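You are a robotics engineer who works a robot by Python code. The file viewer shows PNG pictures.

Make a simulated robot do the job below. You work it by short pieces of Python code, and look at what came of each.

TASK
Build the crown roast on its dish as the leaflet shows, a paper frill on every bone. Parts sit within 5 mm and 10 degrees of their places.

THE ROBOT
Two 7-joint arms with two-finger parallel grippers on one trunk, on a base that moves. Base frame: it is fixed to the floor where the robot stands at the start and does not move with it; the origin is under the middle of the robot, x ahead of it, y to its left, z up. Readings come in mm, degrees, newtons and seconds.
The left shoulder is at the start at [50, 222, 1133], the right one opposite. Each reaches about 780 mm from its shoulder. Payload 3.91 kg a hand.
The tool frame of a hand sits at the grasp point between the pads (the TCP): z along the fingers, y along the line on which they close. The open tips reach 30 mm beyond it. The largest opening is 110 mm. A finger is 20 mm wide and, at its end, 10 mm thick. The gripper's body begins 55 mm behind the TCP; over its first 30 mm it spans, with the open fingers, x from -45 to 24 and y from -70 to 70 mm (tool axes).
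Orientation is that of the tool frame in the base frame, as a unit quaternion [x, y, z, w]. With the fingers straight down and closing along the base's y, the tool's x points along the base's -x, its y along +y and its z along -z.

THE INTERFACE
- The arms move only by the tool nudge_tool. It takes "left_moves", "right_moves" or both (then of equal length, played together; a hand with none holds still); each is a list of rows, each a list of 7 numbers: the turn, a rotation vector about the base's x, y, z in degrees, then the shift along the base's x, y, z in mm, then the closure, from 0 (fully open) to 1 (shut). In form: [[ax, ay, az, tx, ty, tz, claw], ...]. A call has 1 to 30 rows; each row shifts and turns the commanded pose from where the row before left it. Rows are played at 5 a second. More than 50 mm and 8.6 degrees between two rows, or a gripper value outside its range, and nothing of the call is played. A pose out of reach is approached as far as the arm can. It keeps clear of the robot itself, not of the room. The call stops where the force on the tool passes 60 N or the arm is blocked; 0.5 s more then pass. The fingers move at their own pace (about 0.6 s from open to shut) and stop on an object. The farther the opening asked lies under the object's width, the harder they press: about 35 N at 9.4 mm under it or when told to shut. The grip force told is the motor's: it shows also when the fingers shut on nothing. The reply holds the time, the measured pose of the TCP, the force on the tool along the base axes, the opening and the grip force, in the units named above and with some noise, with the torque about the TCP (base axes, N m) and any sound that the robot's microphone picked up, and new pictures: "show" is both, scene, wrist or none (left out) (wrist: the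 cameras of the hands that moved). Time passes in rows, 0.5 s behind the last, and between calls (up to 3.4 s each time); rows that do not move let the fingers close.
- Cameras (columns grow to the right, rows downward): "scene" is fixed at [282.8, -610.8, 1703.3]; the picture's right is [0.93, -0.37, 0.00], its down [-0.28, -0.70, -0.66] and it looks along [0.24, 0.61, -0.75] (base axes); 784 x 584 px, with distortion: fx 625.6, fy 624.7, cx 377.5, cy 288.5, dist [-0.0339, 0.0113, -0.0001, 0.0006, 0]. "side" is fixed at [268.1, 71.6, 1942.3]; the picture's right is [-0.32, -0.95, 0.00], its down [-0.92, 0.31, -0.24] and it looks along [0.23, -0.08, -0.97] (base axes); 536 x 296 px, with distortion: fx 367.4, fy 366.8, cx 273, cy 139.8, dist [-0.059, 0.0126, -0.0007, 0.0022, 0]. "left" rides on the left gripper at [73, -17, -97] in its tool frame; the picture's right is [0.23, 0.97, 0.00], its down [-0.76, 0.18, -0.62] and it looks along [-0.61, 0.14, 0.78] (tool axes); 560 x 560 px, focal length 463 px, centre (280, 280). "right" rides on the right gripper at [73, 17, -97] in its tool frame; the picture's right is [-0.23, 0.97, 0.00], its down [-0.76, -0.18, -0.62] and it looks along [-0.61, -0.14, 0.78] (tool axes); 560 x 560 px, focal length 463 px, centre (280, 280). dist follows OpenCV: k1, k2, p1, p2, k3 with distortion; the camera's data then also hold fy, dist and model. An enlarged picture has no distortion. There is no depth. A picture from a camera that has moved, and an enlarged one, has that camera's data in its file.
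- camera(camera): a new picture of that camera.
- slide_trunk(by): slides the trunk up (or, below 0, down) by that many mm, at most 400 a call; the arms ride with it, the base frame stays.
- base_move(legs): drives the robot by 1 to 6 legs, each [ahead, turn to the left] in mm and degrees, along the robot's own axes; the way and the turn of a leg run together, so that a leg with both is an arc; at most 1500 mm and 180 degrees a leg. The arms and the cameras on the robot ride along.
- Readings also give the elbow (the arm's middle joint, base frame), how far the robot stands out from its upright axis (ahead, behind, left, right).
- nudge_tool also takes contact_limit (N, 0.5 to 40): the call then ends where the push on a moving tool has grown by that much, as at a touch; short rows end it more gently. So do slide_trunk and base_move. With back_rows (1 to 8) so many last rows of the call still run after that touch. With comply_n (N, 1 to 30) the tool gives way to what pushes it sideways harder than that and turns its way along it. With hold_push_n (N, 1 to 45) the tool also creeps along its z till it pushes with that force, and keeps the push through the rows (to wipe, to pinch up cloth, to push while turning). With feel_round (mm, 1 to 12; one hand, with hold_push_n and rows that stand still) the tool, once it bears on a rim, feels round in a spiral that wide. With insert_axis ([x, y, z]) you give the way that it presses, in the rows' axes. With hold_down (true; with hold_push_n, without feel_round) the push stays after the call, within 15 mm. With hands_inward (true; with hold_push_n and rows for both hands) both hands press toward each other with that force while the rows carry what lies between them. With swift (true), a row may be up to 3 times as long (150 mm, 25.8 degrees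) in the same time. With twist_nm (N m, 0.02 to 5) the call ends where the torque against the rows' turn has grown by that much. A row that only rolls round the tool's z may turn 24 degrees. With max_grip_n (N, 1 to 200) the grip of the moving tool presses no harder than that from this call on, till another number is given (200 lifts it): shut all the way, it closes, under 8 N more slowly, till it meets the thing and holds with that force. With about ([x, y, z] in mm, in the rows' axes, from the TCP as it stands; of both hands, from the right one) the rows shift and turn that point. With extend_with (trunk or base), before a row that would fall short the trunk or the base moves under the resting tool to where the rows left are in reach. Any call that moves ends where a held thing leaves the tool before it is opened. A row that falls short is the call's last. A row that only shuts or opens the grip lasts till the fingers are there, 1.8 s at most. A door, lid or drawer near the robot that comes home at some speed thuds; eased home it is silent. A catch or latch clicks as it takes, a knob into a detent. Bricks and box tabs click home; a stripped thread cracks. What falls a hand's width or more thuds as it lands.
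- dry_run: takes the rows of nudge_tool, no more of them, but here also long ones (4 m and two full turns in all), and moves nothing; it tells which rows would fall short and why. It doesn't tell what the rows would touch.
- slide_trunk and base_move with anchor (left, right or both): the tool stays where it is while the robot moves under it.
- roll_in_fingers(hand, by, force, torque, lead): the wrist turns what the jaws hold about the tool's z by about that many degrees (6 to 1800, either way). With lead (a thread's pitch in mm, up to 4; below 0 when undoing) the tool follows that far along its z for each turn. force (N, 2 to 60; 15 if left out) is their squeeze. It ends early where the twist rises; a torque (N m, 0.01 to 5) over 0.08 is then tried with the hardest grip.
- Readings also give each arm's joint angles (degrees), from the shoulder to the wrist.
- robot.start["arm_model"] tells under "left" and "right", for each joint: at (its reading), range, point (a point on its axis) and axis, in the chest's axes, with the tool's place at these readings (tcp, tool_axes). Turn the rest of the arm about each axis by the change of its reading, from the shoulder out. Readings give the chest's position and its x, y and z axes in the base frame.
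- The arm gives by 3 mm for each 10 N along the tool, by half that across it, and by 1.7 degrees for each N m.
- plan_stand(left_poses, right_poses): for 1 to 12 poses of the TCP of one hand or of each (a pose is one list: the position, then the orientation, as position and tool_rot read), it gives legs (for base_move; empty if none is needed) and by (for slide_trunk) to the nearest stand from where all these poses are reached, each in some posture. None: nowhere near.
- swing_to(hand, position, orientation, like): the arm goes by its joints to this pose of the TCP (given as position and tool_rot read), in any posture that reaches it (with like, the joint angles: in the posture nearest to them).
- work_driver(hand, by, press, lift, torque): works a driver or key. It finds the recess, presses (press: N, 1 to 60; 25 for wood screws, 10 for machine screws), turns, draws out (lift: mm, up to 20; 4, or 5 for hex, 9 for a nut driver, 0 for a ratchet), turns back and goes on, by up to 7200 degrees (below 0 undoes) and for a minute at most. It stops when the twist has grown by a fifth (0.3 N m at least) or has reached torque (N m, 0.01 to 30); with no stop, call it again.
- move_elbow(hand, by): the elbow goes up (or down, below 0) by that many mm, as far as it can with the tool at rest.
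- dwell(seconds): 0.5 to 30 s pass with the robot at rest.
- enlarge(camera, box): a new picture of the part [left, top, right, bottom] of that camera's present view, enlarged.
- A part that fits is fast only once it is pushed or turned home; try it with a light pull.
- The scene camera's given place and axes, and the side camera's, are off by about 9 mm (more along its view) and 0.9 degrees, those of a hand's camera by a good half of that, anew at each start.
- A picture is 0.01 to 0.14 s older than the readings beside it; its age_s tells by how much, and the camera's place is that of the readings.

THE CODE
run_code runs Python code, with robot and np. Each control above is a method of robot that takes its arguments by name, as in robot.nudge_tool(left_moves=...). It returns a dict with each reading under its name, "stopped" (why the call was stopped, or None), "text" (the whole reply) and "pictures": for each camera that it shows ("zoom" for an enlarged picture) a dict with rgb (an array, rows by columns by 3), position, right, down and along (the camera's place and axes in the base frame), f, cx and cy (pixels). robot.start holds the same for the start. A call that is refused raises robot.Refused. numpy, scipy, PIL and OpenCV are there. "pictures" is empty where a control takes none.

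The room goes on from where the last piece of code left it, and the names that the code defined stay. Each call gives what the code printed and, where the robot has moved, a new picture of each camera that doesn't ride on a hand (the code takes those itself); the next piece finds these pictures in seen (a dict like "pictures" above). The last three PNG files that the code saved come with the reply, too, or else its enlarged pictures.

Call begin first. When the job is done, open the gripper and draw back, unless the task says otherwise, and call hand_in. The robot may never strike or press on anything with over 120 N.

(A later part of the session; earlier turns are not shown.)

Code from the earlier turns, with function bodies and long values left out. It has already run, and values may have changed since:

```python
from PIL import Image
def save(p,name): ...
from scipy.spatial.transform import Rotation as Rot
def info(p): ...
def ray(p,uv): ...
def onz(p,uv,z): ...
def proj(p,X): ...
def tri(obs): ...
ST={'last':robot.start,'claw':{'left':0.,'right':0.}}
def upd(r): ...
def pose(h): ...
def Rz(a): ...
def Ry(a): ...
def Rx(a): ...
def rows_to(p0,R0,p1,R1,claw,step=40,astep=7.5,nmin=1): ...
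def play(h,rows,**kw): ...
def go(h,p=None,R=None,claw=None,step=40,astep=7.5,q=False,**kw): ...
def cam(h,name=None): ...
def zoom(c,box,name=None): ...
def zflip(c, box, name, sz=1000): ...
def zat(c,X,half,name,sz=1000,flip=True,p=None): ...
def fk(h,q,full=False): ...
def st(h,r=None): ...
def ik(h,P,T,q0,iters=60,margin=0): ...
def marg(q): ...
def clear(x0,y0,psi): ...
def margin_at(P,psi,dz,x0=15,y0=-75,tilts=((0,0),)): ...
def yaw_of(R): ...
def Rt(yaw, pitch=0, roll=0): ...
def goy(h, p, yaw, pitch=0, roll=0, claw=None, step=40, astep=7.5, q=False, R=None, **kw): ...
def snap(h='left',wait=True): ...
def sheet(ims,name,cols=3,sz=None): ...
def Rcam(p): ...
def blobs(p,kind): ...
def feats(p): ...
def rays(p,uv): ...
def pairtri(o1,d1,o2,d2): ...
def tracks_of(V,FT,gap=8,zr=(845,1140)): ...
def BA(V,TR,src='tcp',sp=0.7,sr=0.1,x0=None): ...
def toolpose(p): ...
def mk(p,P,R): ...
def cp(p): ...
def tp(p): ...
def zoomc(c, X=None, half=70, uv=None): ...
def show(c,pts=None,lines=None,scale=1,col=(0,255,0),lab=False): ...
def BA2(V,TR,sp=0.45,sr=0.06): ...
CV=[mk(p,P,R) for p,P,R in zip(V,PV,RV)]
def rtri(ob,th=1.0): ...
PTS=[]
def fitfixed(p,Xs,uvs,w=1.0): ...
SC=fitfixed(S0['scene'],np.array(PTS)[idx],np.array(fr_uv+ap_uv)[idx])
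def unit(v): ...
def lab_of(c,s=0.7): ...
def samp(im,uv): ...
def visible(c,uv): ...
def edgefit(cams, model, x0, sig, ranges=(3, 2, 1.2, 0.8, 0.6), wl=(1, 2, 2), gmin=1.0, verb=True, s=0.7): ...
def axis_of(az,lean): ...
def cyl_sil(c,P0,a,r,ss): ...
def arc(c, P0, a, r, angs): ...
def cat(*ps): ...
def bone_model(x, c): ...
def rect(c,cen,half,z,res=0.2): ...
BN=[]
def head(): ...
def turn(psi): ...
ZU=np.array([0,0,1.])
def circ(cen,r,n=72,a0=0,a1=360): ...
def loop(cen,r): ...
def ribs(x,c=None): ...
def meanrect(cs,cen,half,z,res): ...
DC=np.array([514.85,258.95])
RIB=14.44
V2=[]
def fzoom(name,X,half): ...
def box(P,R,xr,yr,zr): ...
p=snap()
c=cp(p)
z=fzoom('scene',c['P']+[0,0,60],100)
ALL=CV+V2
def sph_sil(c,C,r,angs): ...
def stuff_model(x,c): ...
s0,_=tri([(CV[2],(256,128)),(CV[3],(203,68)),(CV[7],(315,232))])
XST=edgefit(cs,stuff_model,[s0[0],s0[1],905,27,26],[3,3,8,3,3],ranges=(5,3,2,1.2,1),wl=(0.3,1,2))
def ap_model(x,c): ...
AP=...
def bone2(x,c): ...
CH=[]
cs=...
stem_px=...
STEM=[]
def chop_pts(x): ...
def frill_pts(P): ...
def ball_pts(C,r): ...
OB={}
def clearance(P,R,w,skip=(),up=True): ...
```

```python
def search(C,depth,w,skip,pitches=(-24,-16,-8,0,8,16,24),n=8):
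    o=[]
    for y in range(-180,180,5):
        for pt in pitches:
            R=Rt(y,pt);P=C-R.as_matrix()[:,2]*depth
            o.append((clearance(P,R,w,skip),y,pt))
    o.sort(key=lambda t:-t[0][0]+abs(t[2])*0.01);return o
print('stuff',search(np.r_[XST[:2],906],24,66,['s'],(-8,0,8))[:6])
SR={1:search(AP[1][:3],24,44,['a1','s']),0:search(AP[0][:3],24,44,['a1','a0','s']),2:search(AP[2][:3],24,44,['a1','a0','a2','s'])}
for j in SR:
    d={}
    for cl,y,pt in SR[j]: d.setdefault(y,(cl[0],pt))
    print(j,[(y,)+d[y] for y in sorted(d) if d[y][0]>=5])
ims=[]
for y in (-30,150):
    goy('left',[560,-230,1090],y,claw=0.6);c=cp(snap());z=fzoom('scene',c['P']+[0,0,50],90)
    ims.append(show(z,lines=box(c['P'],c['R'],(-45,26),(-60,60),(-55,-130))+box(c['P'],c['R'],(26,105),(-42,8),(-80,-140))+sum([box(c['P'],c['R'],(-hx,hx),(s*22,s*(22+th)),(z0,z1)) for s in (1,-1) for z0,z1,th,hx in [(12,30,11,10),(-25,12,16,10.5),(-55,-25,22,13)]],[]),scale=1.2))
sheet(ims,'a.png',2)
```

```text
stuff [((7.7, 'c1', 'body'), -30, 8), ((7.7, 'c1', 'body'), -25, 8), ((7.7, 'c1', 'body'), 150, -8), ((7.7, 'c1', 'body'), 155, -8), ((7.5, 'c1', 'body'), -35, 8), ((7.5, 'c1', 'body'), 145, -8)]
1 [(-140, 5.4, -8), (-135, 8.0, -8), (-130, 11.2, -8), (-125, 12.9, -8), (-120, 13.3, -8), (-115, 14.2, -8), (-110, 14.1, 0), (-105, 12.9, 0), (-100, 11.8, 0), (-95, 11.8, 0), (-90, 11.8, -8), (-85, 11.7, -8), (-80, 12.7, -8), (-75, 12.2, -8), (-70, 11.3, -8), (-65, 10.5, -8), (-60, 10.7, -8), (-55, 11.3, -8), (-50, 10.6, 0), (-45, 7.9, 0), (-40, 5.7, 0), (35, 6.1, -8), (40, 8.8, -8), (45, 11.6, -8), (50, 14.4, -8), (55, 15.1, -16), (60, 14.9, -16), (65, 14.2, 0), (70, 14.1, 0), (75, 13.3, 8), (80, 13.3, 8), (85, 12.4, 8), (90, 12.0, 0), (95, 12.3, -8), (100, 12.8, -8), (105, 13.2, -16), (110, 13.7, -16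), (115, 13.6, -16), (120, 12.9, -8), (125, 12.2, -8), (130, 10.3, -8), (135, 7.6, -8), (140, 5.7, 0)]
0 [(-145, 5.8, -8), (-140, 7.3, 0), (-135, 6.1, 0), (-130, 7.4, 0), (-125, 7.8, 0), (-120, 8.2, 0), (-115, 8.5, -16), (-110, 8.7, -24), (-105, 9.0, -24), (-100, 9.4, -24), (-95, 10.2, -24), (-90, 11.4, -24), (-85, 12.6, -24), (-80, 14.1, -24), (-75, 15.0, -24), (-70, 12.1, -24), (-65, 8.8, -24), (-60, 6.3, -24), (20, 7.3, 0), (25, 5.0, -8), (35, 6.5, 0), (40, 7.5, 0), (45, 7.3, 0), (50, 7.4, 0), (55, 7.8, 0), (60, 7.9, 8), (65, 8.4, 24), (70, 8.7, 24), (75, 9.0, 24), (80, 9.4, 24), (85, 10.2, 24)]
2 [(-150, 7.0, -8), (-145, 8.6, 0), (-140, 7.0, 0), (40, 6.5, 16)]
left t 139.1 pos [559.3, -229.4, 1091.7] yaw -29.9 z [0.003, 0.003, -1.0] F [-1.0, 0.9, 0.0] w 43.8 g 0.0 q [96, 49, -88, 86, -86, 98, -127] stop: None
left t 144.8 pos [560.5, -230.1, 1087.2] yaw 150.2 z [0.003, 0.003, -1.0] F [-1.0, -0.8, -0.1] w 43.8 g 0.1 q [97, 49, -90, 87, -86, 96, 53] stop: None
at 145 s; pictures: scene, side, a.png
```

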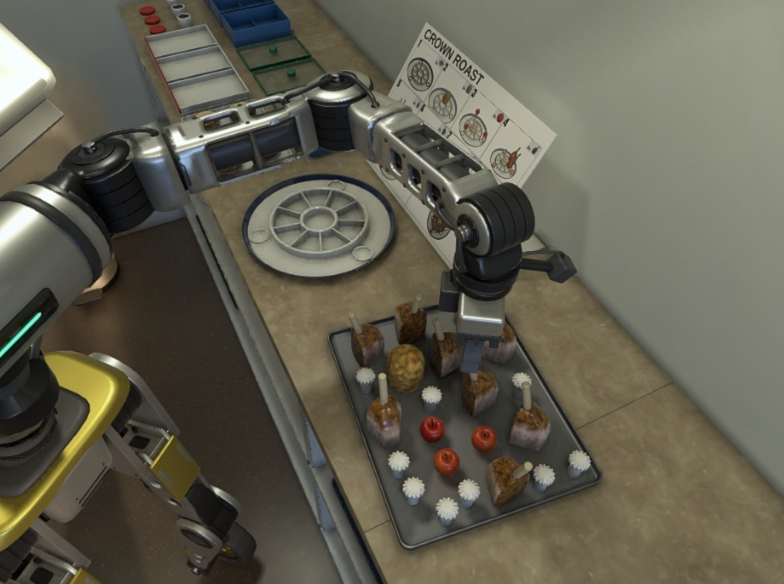

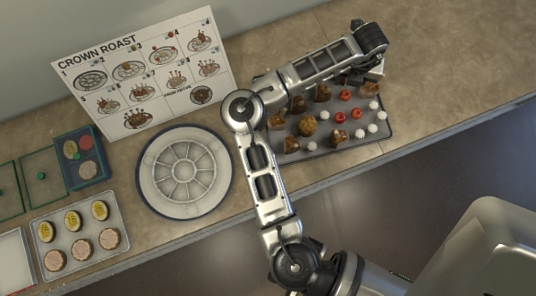

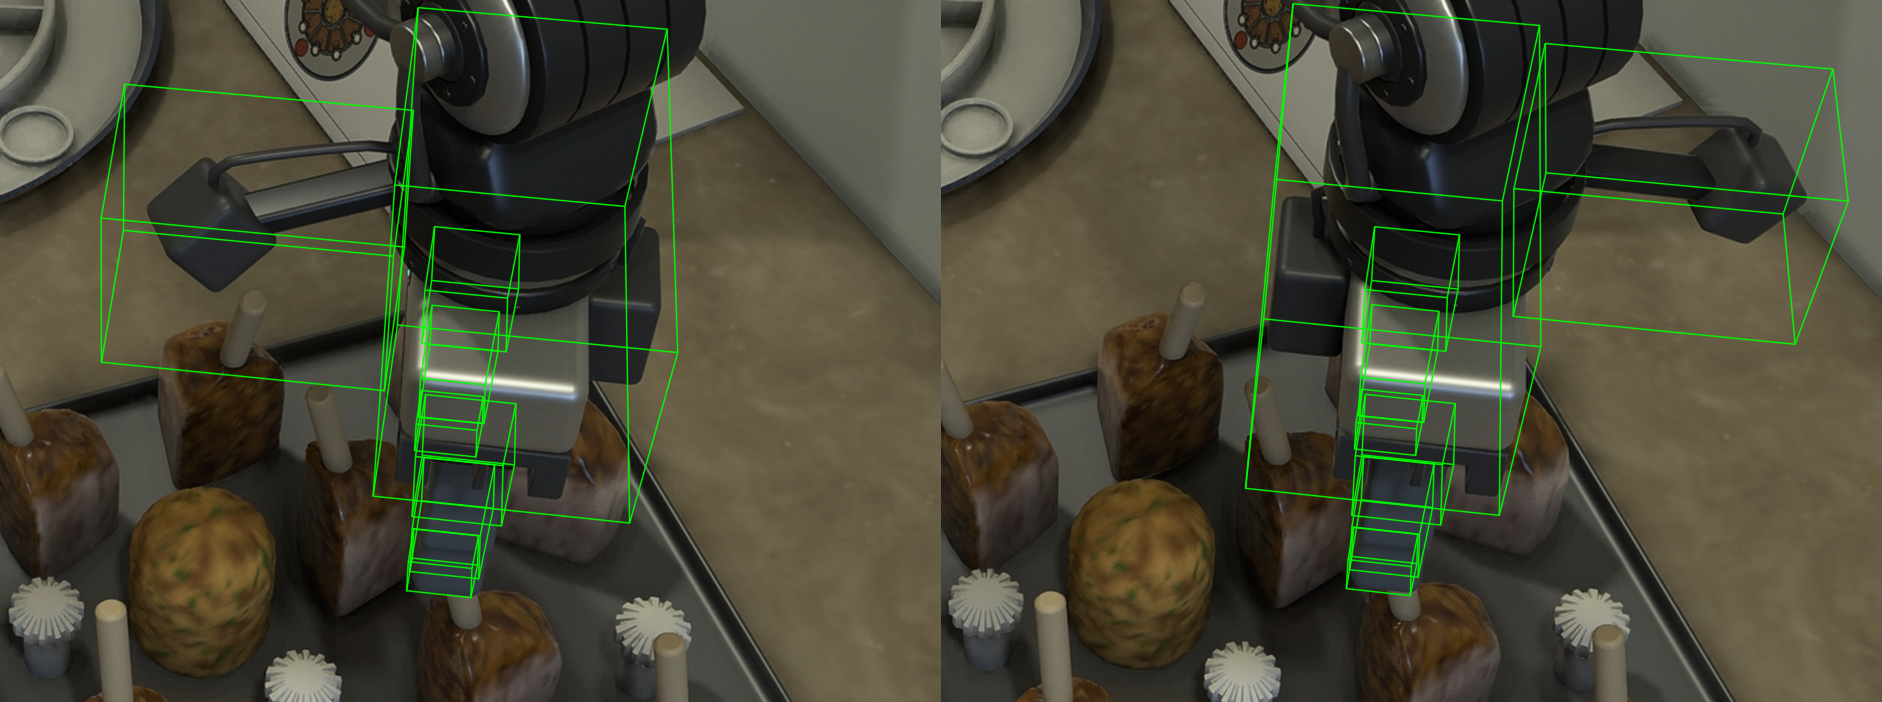

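```python
def CL(w): return float(np.clip(1-w/110,0,1))
def est(h='left'):
    p=cam(h);L=ST['last'];p['tcp']=np.array(L[h+'_position']);p['quat']=np.array(L[h+'_tool_rot']);p['w']=L[h+'_gripper_width'];return cp(p)
def rel(d,rv=(0,0,0),claw=None,step=40,astep=7.5,hold=0,**kw):
    d=np.array(d,float);rv=np.array(rv,float);claw=ST['claw']['left'] if claw is None else claw
    n=int(max(1,np.ceil(np.linalg.norm(d)/step),np.ceil(np.linalg.norm(rv)/astep)))
    return play('left',[list(map(float,rv/n))+list(map(float,d/n))+[claw]]*n+[[0.]*6+[claw]]*hold,**kw)
def fine(P,R,tol=0.8,atol=0.35,n=3,v=True,**kw):
    for i in range(n+1):
        c=est();d=np.array(P)-c['P'];rv=np.degrees((R*Rot.from_matrix(c['R']).inv()).as_rotvec())
        if (np.linalg.norm(d)<tol and np.linalg.norm(rv)<atol) or i==n: break
        r=rel(d,rv,step=10,hold=1,**kw)
        if r['stopped']: st('left');break
    if v: print('fine: n',i,'left',d,rv)
    return c
R=Rt(150);P=np.r_[XST[:2],1025]
goy('left',P+[0,0,30],150,claw=CL(66));c=fine(P,R)
x=edgefit([c],stuff_model,XST,[3,3,0.1,0.1,0.1],ranges=(3,2,1.2,1),wl=(0.3,1,2));print(x-XST)
Image.fromarray(show(c,stuff_model(XST,c)[0],scale=1.6)[:640]).save('a.png')
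```

```text
left t 146.3 pos [525.3, -123.3, 1056.0] yaw 149.9 z [0.006, 0.0, -1.0] F [0.5, -0.4, 0.5] w 66.3 g 0.0 q [95, 71, -89, 112, -87, 94, 55] stop: None
fine: n 3 left [ 0.33 -0.98 -0.47] [-0.06  0.14  0.09]
fit [ 526.85 -123.08  907.86   28.4    26.05] n 29 med 0.06 inl 0.97
[-0.16  0.2   0.01  0.06 -0.  ]
at 149 s; pictures: scene, side, a.png
```

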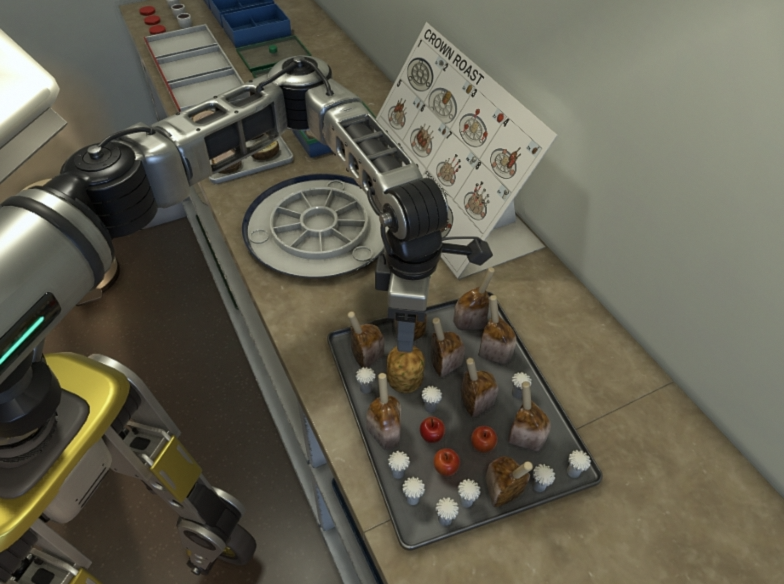

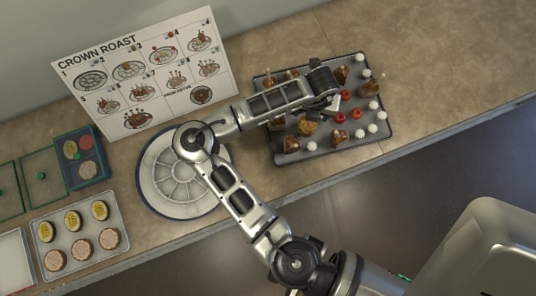

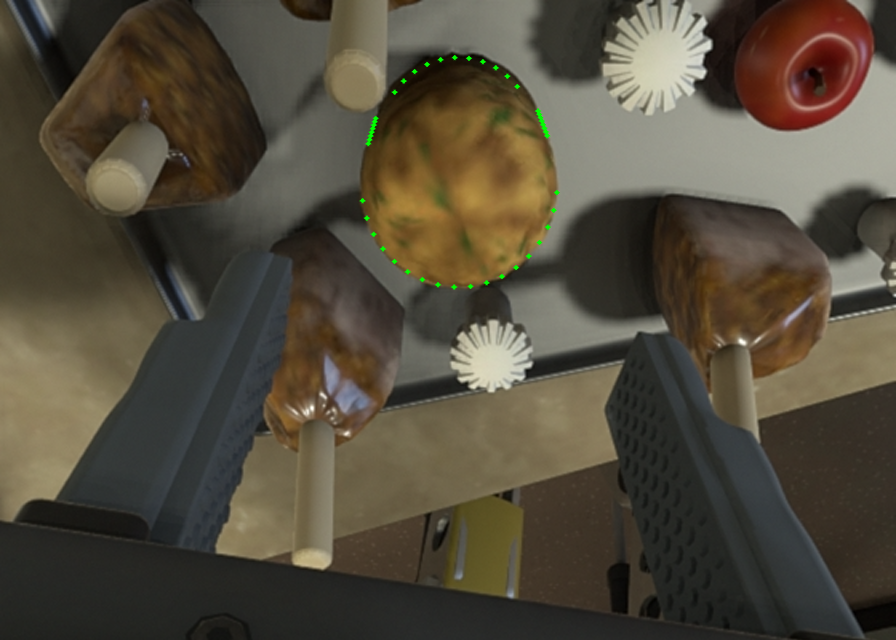

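```python
def clearance(P,R,w,skip=()):
    bx=[]
    for s in (1,-1):
        for z0,z1,th,hx in [(12,30,11,10),(-25,12,16,10.5),(-55,-25,22,13)]:
            y=sorted([s*w/2,s*(w/2+th)]);bx.append(('fing',[-hx,y[0],z0],[hx,y[1],z1]))
    bx+=[('body',[-26,-max(59,w/2+24),-130],[26,max(59,w/2+24),-55]),('box',[-46,-35,-130],[-25,35,-55]),('cam',[26,-42,-140],[105,8,-80])]
    Rm=R.as_matrix();best=(999,'','')
    for k,X in OB.items():
        if k in skip: continue
        Q=(X-P)@Rm
        for nm,lo,hi in bx:
            d=np.linalg.norm(np.maximum(np.maximum(np.array(lo)-Q,Q-np.array(hi)),0),axis=1).min()
            if d<best[0]: best=(round(float(d),1),k,nm)
    return best
print([clearance(np.r_[XST[:2],z],Rt(150),66,['s']) for z in (935,930,926,922)])
def down_to(P,R=None,lim=4,step=5):
    c=est();d=np.array(P)-c['P'];rv=(0,0,0) if R is None else np.degrees((R*Rot.from_matrix(c['R']).inv()).as_rotvec())
    n=int(min(29,max(1,np.ceil(np.linalg.norm(d)/step))))
    r=play('left',[list(map(float,np.array(rv)/n))+list(map(float,d/n))+[ST['claw']['left']]]*n,contact_limit=lim);st('left');return r
r=down_to(np.r_[XST[:2],965],Rt(150))
if not r['stopped']: r=down_to(np.r_[XST[:2],928],Rt(150))
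c=est();print(c['P']);Image.fromarray(show(c,stuff_model(XST,c)[0],scale=1.6)[:640]).save('a.png')
```

```text
[(10.2, 'c1', 'fing'), (7.2, 'c1', 'body'), (6.2, 'c1', 'body'), (6.2, 'c1', 'body')]
left t 151.6 pos [526.0, -124.9, 964.3] yaw 150.0 z [0.001, 0.004, -1.0] F [-1.3, 0.0, 0.1] w 66.3 g 0.1 q [84, 70, -94, 110, -96, 82, 56] stop: None
left t 153.6 pos [527.8, -121.1, 927.7] yaw 150.0 z [0.001, 0.002, -1.0] F [0.0, 0.0, -0.7] w 66.3 g 0.1 q [80, 69, -97, 108, -99, 76, 55] stop: None
[ 527.34 -121.68  927.73]
at 154 s; pictures: scene, side, a.png
```

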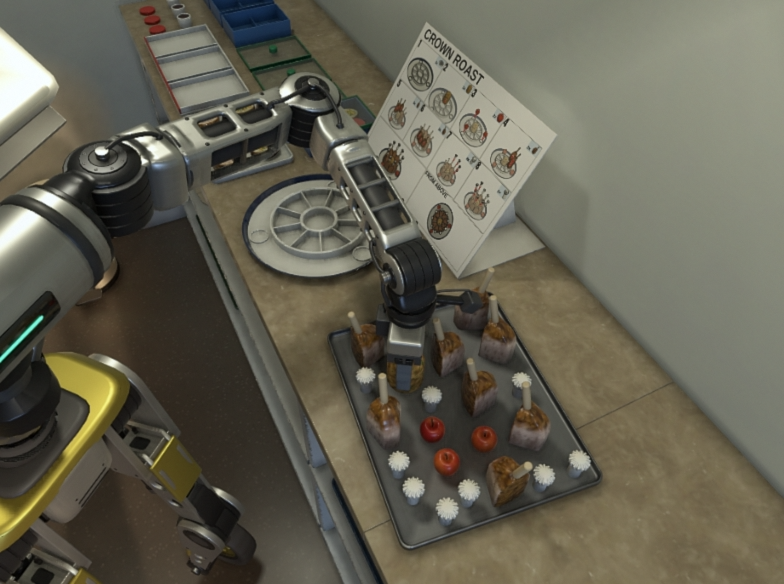

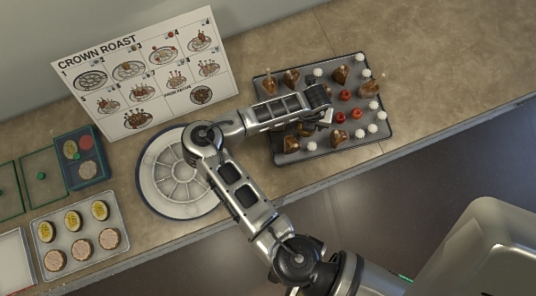

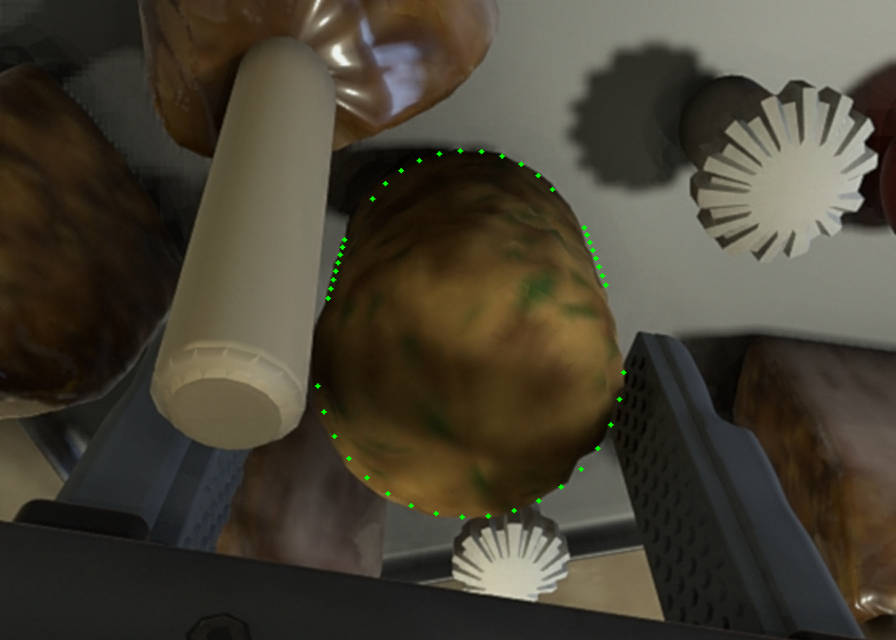

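```python
c=fine(np.r_[XST[:2],928],Rt(150),n=1)
def grip(force):
    r=play('left',[[0.]*6+[1.]]*3,max_grip_n=force);st('left');return r
grip(15);c=est();x=edgefit([c],stuff_model,XST,[3,3,0.1,0.1,0.1],ranges=(3,2,1.2,1),wl=(0.3,1,2))
G=dict(P=c['P'],R=c['R'],rel=c['R'].T@(x[:3]-c['P']));print(G['rel'])
r=rel([0,0,20],step=5,hold=2);st('left')
r=rel([0,0,130],step=15,hold=3);st('left')
c=est();t=tp(c)
def held_stuff(x,c_):
    # x in the tool frame (z down)
    D=np.diag([1,-1,-1.]);return None
Image.fromarray(show(c,stuff_model(np.r_[c['P']+c['R']@G['rel'],XST[3:]],c)[0][:18],scale=1.6)[:640]).save('a.png')
```

```text
fine: n 1 left [ 0.32 -0.71  0.39] [-0.14  0.11  0.05]
left t 155.5 pos [526.6, -123.3, 927.6] yaw 150.1 z [0.001, -0.002, -1.0] F [-0.3, -0.4, 0.4] w 55.2 g 13.4 q [80, 69, -97, 108, -98, 76, 55] stop: None
fit [ 527.71 -123.25  907.83   28.27   26.05] n 22 med 0.17 inl 0.73
[ 0.19 -0.83 19.31]
left t 156.8 pos [526.6, -124.1, 947.9] yaw 150.1 z [0.001, -0.002, -1.0] F [1.1, -0.6, -1.8] w 55.5 g 13.2 q [82, 70, -96, 109, -97, 79, 55] stop: None
left t 159.3 pos [526.9, -124.0, 1078.5] yaw 150.1 z [0.001, -0.002, -1.0] F [-0.1, 0.2, -1.1] w 55.5 g 13.1 q [98, 70, -89, 110, -84, 97, 55] stop: None
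at 159 s; pictures: scene, side, a.png
```

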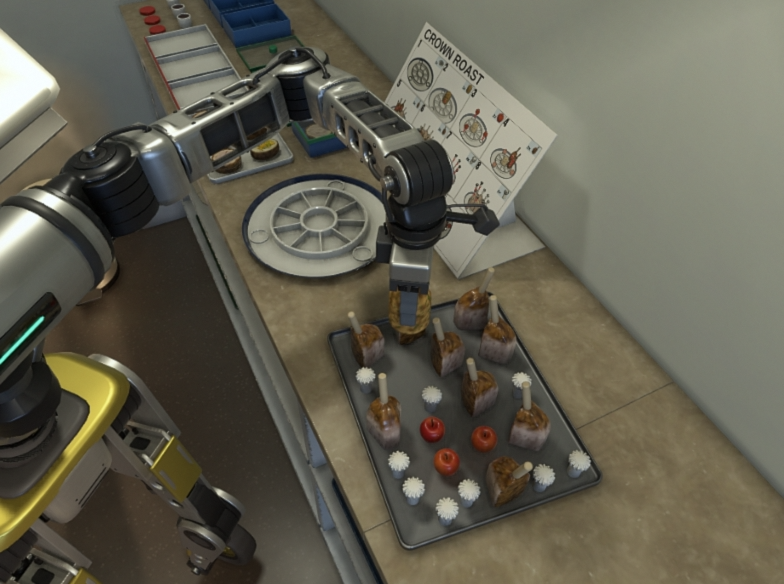

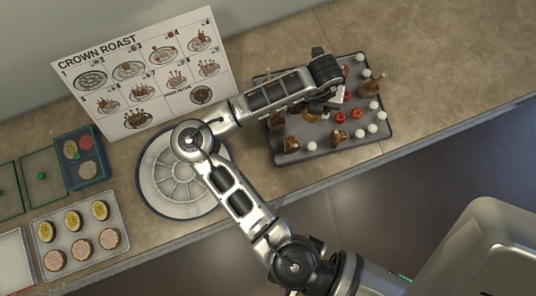

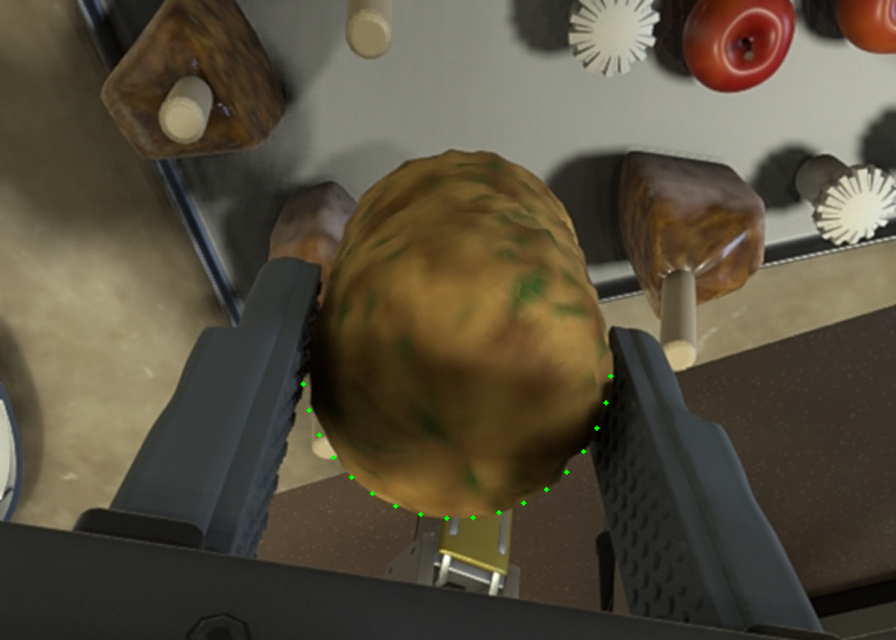

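```python
del OB['s']
turn(-15)
R=Rt(150);P=np.r_[DC,1000]-R.apply([0.2,-0.3,0])
goy('left',P+[0,0,40],150,step=25)
P[2]=965
r=down_to(P,R,step=8);c=fine(P,R,n=2)
def dish_lines():
    L=[loop(np.r_[DC,883.4],r_) for r_ in (30.3,36.5,88.2)]
    for k in range(9):
        t=np.radians(RIB+40*k);u=np.array([np.cos(t),np.sin(t),0]);L.append(np.r_[DC,883.4]+np.outer([37,88],u))
        if k%3==1: L.append(loop(np.r_[DC,872]+116.3*u,17))
    return L
Image.fromarray(show(c,lines=dish_lines(),scale=1.6)[:640]).save('a.png')
z=fzoom('scene',np.r_[DC,900],60);Image.fromarray(show(z)).save('b.png')
```

```text
turn -> [11.5, -76.2, -15.2] None 
left t 163.6 pos [514.0, 259.0, 1038.5] yaw 150.1 z [-0.005, -0.003, -1.0] F [0.4, -0.2, -0.7] w 55.5 g 13.3 q [92, 81, -89, 98, -89, 93, 1] stop: None
left t 167.0 pos [515.1, 258.4, 965.9] yaw 150.1 z [0.005, -0.003, -1.0] F [0.1, -0.8, -1.7] w 55.5 g 12.9 q [83, 81, -93, 97, -92, 80, 1] stop: None
fine: n 2 left [ 1.51  1.12 -0.77] [ 0.01 -0.2  -0.18]
at 168 s; pictures: scene, side, a.png, b.png
```

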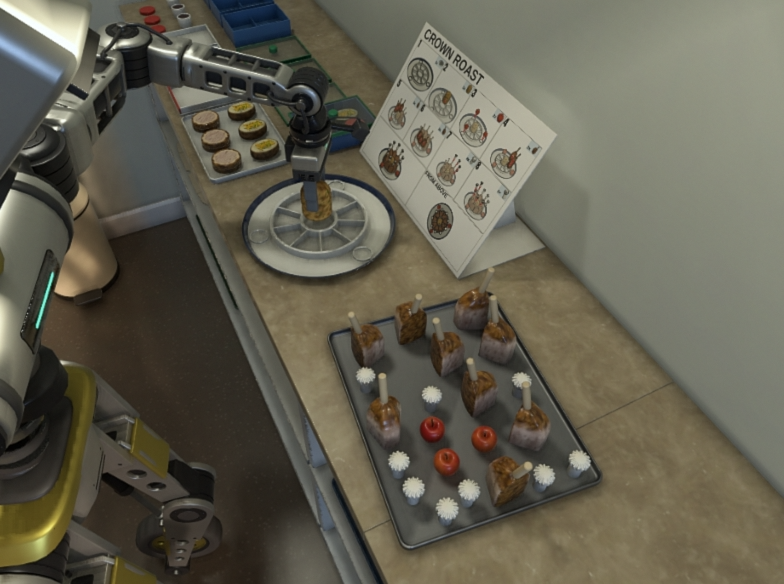

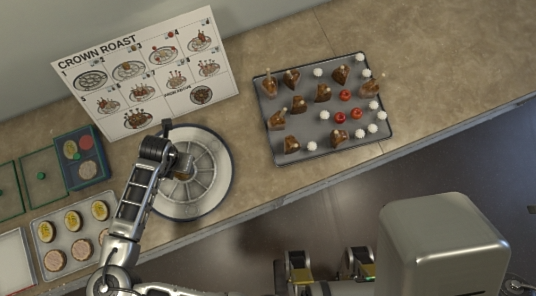

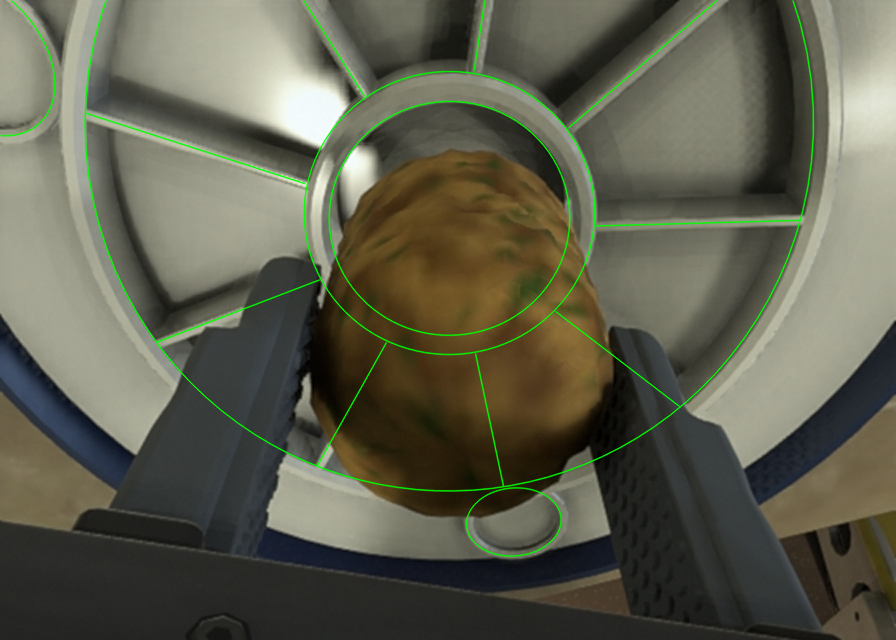

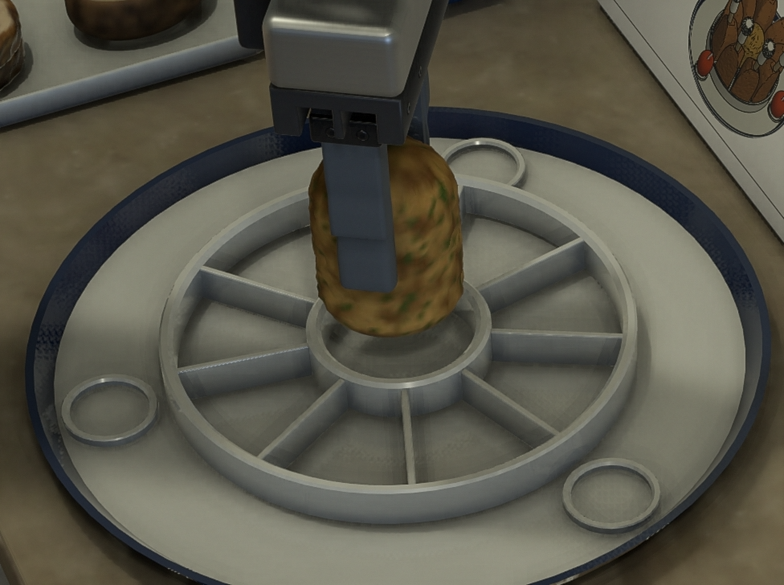

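```python
def dish_pts(ks=range(9),band=True):
    X,T=ribs(np.r_[DC,883.44,RIB,1.31]);m=np.isin(np.arange(len(X))//18,list(ks));o=[(X[m],T[m])]
    if band: o.append(circ(np.r_[DC,869.04],136.65,120))
    return cat(*o)
def reloc(c,XT=None,mask=None,v=True,sig=0.8):
    X,T=dish_pts() if XT is None else XT
    if mask is not None:
        m=mask(c,X);X=X[m];T=T[m]
    x=edgefit([c],lambda x,c_:(X-x,T),np.zeros(3),[sig]*3,ranges=(1.1,0.8,0.5),wl=(1,1,1),gmin=2,verb=False)
    if v: print('reloc',x,'n %d med %.2f inl %.2f'%ST['fit'])
    return mk(c['raw'],c['P']+x,c['R'])
def notbehind(c,X):
    # drops points seen near the fingers or the held part
    uv=proj(c,X);return ~((uv[:,1]>85)&(np.abs(uv[:,0]-290)<110+np.maximum(uv[:,1]-140,0)*0.8))
c=reloc(est(),mask=notbehind);print(c['P']-P)
for d in [(1,0,0),(1,0,0),(0,1,0),(0,1,0),(-1,0,0),(0,-1,0),(0,0,-3),(0,0,-3)]:
    rel(d,hold=1);c0=est();c1=reloc(c0,mask=notbehind,v=False);print(d,'vision',c1['P']-c['P'],'read err',c0['P']-c1['P'],'tcp err',c0['raw']['tcp']-c1['P'],ST['fit'][0]);c=c1
print(c['P']-P)
```

```text
reloc [0.45 0.33 0.74] n 46 med 0.07 inl 0.91
[-1.05 -0.79  1.51]
(1, 0, 0) vision [ 1.34  0.1  -0.43] read err [-0.08 -0.74 -0.91] tcp err [ 0.49 -0.4  -0.88] 56
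(1, 0, 0) vision [1.35 0.56 0.45] read err [-0.51  0.17 -0.67] tcp err [ 0.14  0.04 -0.73] 52
(0, 1, 0) vision [ 0.48  0.85 -0.07] read err [-0.88  0.43 -1.15] tcp err [-0.85  0.29 -0.76] 52
(0, 1, 0) vision [-0.82  0.44 -0.55] read err [-0.46 -0.05 -0.91] tcp err [ 0.07  0.75 -0.02] 45
(-1, 0, 0) vision [-1.11  0.31  0.38] read err [-0.56 -0.13 -1.33] tcp err [-0.32  0.15 -0.1 ] 50
(0, -1, 0) vision [-0.16 -0.92 -0.53] read err [ 0.   -0.54 -0.42] tcp err [ 0.03 -0.23 -0.77] 45
(0, 0, -3) vision [-0.3   0.1  -2.55] read err [ 0.33  0.51 -0.13] tcp err [0.64 0.67 0.18] 46
(0, 0, -3) vision [ 0.63  1.09 -3.11] read err [ 0.26  0.13 -0.17] tcp err [ 0.21 -0.12  0.39] 45
[ 0.36  1.73 -4.89]
at 173 s; pictures: scene, side
```

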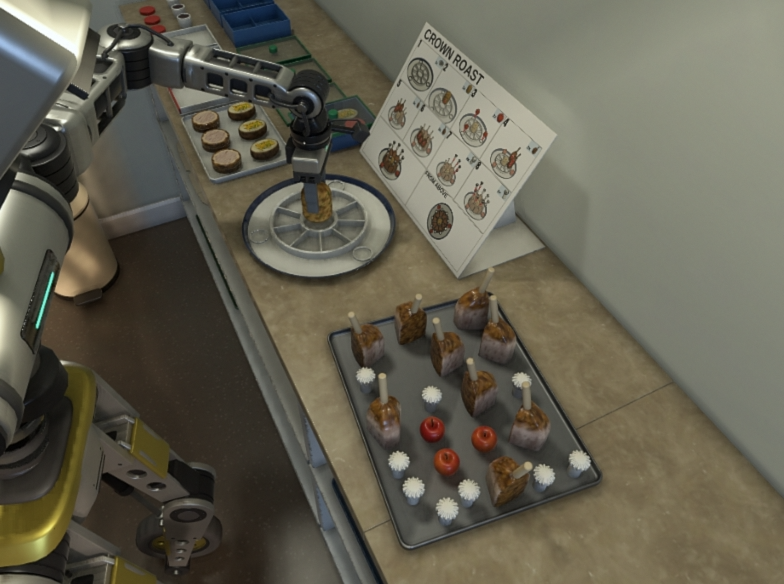

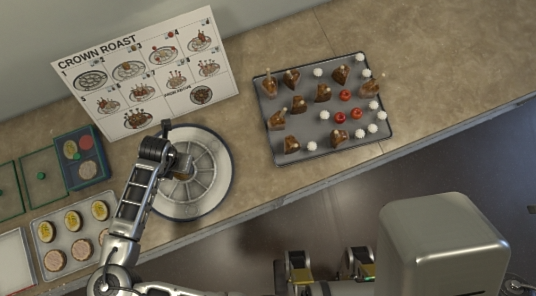

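```python
r=rel([-0.3,-1.5,-7],step=3,hold=1,contact_limit=3);c=reloc(est(),mask=notbehind);print(c['P']-P)
d=P-c['P'];r=rel([0.6*d[0],0.6*d[1],-10],step=2.5,contact_limit=3);st('left')
if not r['stopped']: r=rel([0,0,-20],step=1.5,contact_limit=3);st('left')
r=upd(robot.dwell(seconds=0.6));st('left')
c=reloc(est(),mask=notbehind);print(c['P']-P)
z=fzoom('scene',np.r_[DC,900],60);Image.fromarray(show(z)).save('b.png')
```

```text
reloc [-0.31  0.08  1.3 ] n 36 med 0.07 inl 0.94
[ -0.08  -0.5  -11.22]
left t 175.5 pos [515.1, 260.3, 942.6] yaw 150.2 z [-0.002, -0.001, -1.0] F [-1.1, 0.1, -0.3] w 55.5 g 13.3 q [80, 80, -94, 95, -93, 77, 1] stop: None
left t 178.0 pos [514.4, 258.5, 930.6] yaw 150.0 z [0.002, 0.001, -1.0] F [-0.1, -0.3, 0.0] w 55.5 g 13.3 q [79, 79, -94, 95, -94, 75, 1] stop: stopped in row 10 (left hand): the force on the tool changed by as much as was asked; the commanded pose now lies on the row's line, as far along as the tool got
   >> stopped in row 10 (left hand): the force on the tool changed by as much as was asked; the commanded pose now lies on the row's line, as far along as the tool got
left t 178.6 pos [514.4, 258.5, 930.6] yaw 150.0 z [0.0, -0.0, -1.0] F [0.4, -0.4, 1.0] w 55.5 g 12.8 q [79, 79, -94, 95, -94, 75, 1] stop: None
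reloc [ 0.6  -0.1   1.53] n 43 med 0.08 inl 0.95
[ -0.1   -0.3  -32.43]
at 179 s; pictures: scene, side, b.png
```

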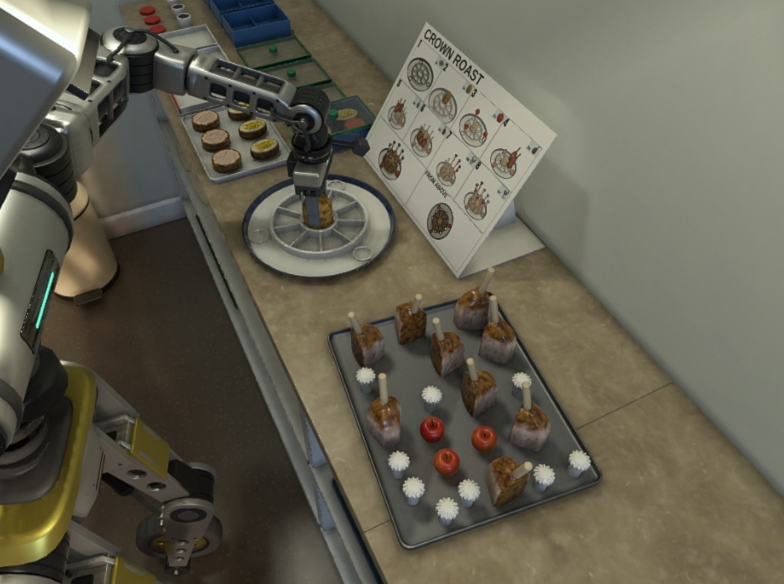

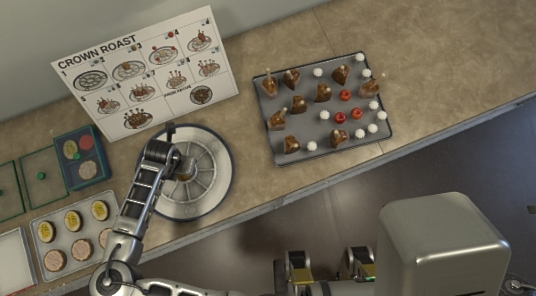

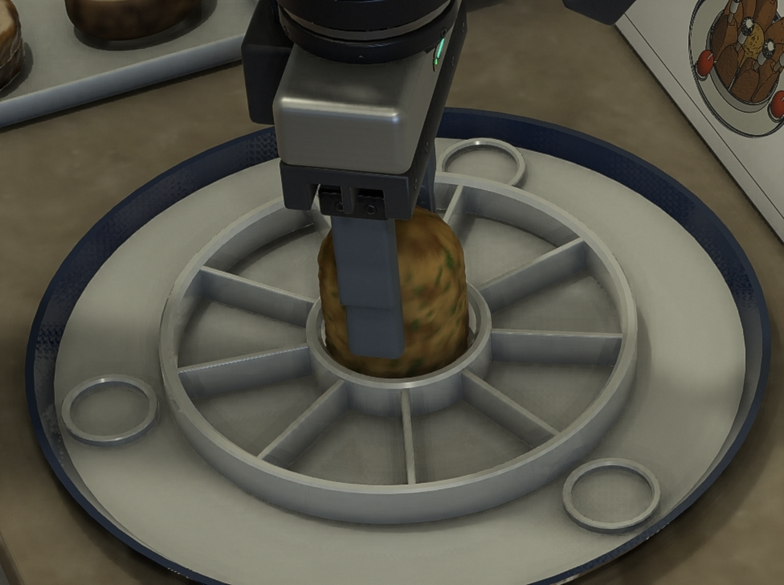

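```python
def openw(w):
    r=play('left',[[0.]*6+[CL(w)]]*2);st('left');return r
openw(70);r=rel([0,0,60],step=10);r=rel([0,0,60],step=30,hold=1)
c=reloc(est(),mask=notbehind)
x=edgefit([c],stuff_model,np.r_[DC,XST[2]+3.5,XST[3:]],[3,3,0.3,0.1,0.1],ranges=(3,2,1.2,1),wl=(0.3,1,2));print(x[:2]-DC)
Image.fromarray(show(c,lines=dish_lines(),scale=1.6)[:640]).save('a.png')
OB['S']=ball_pts(np.r_[DC,911.5],28.5)
goy('left',[500,220,1070],90,claw=CL(44));turn(-45)
def apple_above(j,yaw):
    C=AP[j][:3];R=Rt(yaw);print('clear',clearance(np.r_[C[:2],906],R,44,['a%d'%j]))
    goy('left',np.r_[C[:2],1050],yaw,claw=CL(44));r=down_to(np.r_[C[:2],1020],R,step=10)
    c=est();x=edgefit([c],ap_model,AP[j],[3,3,0.1,0.1],ranges=(2,1.2,1),wl=(0.2,2,1));print('apple off',x-AP[j],'hand off',c['P'][:2]-x[:2]);return c,x
c,x=apple_above(1,55)
Image.fromarray(show(c,ap_model(x,c)[0],scale=1.6)[:640]).save('b.png')
```

```text
left t 179.4 pos [514.4, 258.6, 930.6] yaw 150.1 z [0.0, -0.0, -1.0] F [0.2, -0.4, -0.2] w 70.0 g 0.0 q [79, 79, -94, 95, -94, 75, 1] stop: None
reloc [ 0.1  -0.31  0.48] n 73 med 0.05 inl 0.90
fit [513.74 258.4  911.37  28.23  26.1 ] n 19 med 0.09 inl 0.84
[-1.11 -0.55]
left t 184.1 pos [497.0, 218.8, 1069.4] yaw 90.1 z [-0.001, 0.001, -1.0] F [0.1, -0.4, 0.2] w 45.0 g 0.1 q [88, 79, -80, 104, -88, 99, -50] stop: None
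turn -> [15.4, -72.5, -45.2] None 
clear (14.0, 'f2', 'fing')
left t 188.0 pos [518.3, -278.8, 1050.3] yaw 55.4 z [0.002, 0.001, -1.0] F [0.7, 0.2, -0.5] w 44.0 g 0.1 q [89, 41, -83, 87, -91, 96, -34] stop: None
left t 189.9 pos [520.0, -282.9, 1022.0] yaw 54.9 z [0.001, 0.003, -1.0] F [0.3, -0.1, 1.0] w 44.0 g 0.1 q [86, 41, -84, 86, -93, 93, -35] stop: None
fit [ 519.64 -280.43  882.1    17.97] n 21 med 0.05 inl 1.00
apple off [0.11 1.07 0.   0.05] hand off [ 0.24 -2.44]
at 190 s; pictures: scene, side, a.png, b.png
```

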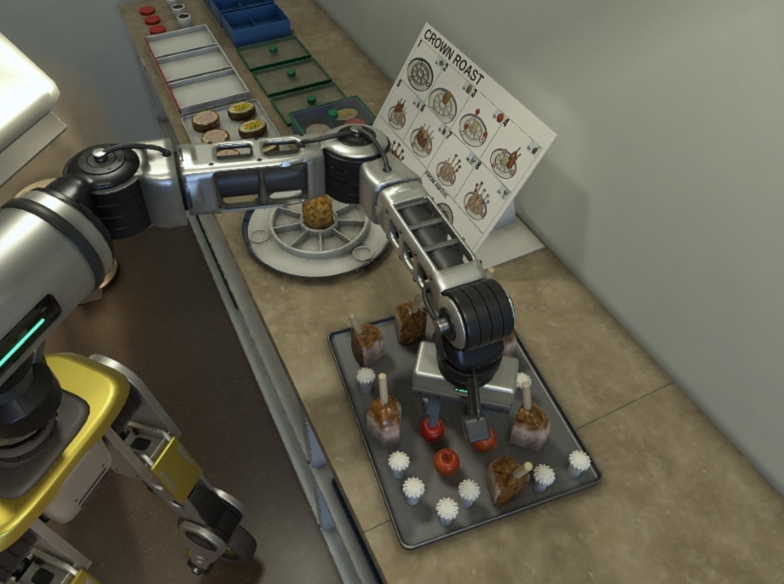

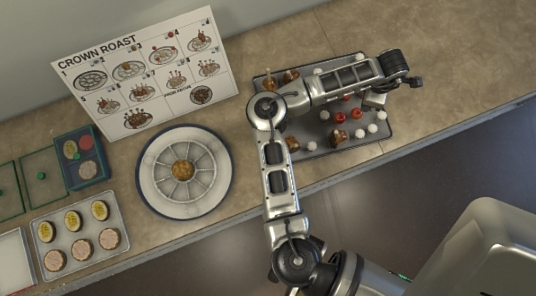

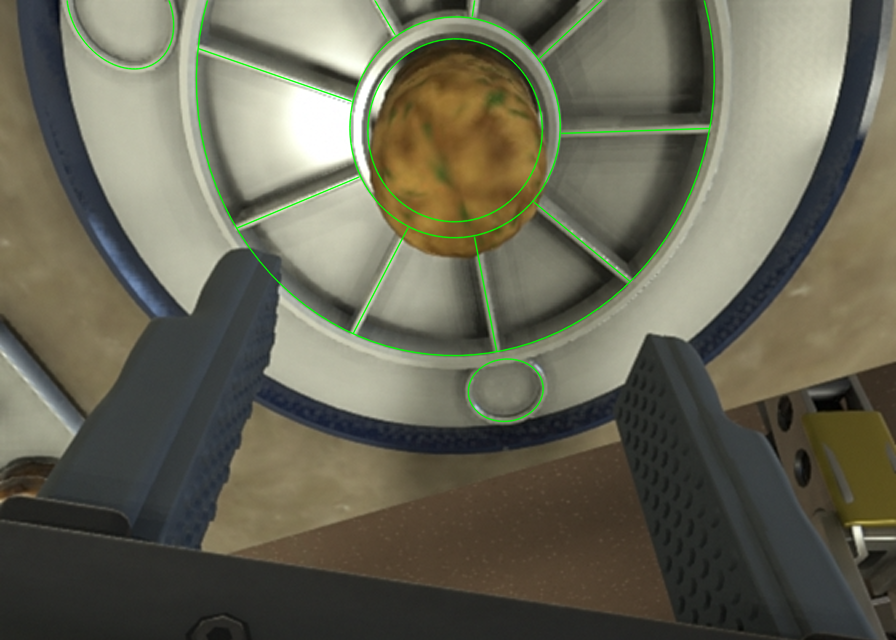

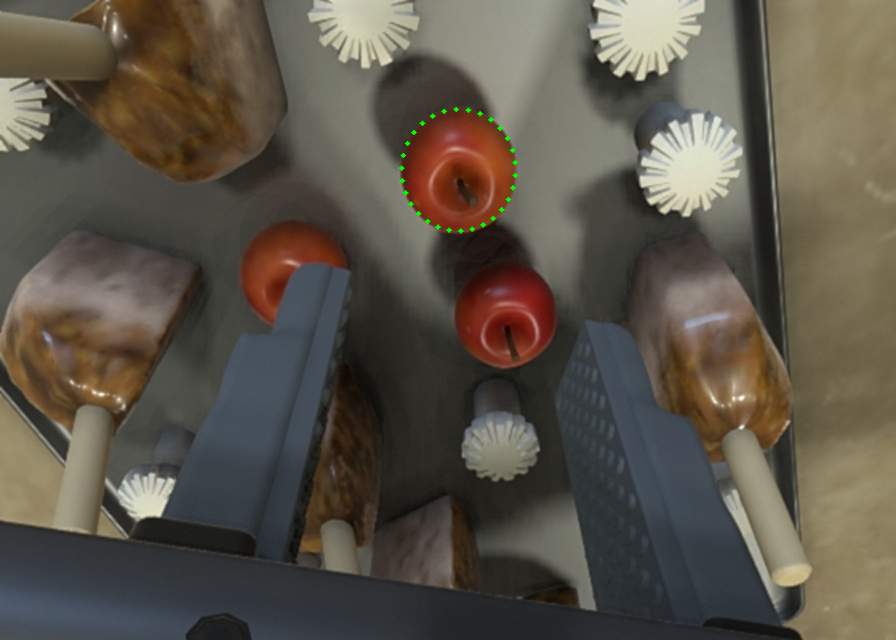

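```python
def apple_pick(j,yaw,x):
    R=Rt(yaw);c=est()
    for z,gain in ((965,0.7),(925,0.7),(904,0.7)):
        d=np.r_[gain*(x[:2]-c['P'][:2]),z-c['P'][2]];rv=0.5*np.degrees((R*Rot.from_matrix(c['R']).inv()).as_rotvec())
        r=rel(d,rv,step=4,contact_limit=3)
        if r['stopped']: st('left');return None
        c=est();x=edgefit([c],lambda x,c_:sph_sil(c_,x[:3],x[3],np.arange(0,360,8)),AP[j],[2,2,0.1,0.1],ranges=(2,1.2,0.8),wl=(0.2,2,1),verb=False);print(z,'hand-apple',c['P']-x[:3],ST['fit'])
    d=x[:2]-c['P'][:2]
    if np.linalg.norm(d)>1: rel(np.r_[0.8*d,0],hold=1)
    grip(10);c=est();x=edgefit([c],ap_model,AP[j],[2,2,0.1,0.1],ranges=(2,1.2,0.8),wl=(0.2,2,1),verb=False)
    g=dict(P=c['P'],R=c['R'],rel=c['R'].T@(x[:3]-c['P']),c=c);print('rel',g['rel'])
    r=rel([0,0,30],step=6);r=rel([0,0,130],step=16,hold=1);st('left')
    c2=est();sheet([show(k,ap_model(np.r_[k['P']+k['R']@g['rel'],17.9],k)[0],scale=1.5)[100:560,150:700] for k in (c,c2)],'a.png',2)
    del OB['a%d'%j];return g
G=apple_pick(1,55,x)
```

```text
965 hand-apple [ 1.11 -0.11 83.4 ] (25, 0.07141943363664446, 0.92)
925 hand-apple [-0.19 -0.96 41.94] (32, 0.03733710622952889, 1.0)
904 hand-apple [-0.99 -1.04 22.7 ] (23, 0.09953113697197662, 0.9565217391304348)
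left t 199.4 pos [521.3, -282.1, 903.5] yaw 54.8 z [-0.001, -0.003, -1.0] F [-0.2, -0.8, -1.2] w 35.2 g 7.8 q [74, 39, -88, 82, -101, 80, -36] stop: None
rel [ 0.09 -0.06 21.73]
left t 203.0 pos [520.2, -281.0, 1064.2] yaw 54.8 z [-0.001, -0.003, -1.0] F [0.1, 0.3, 0.1] w 35.2 g 7.7 q [89, 41, -81, 86, -91, 98, -35] stop: None
at 203 s; pictures: scene, side, a.png
```

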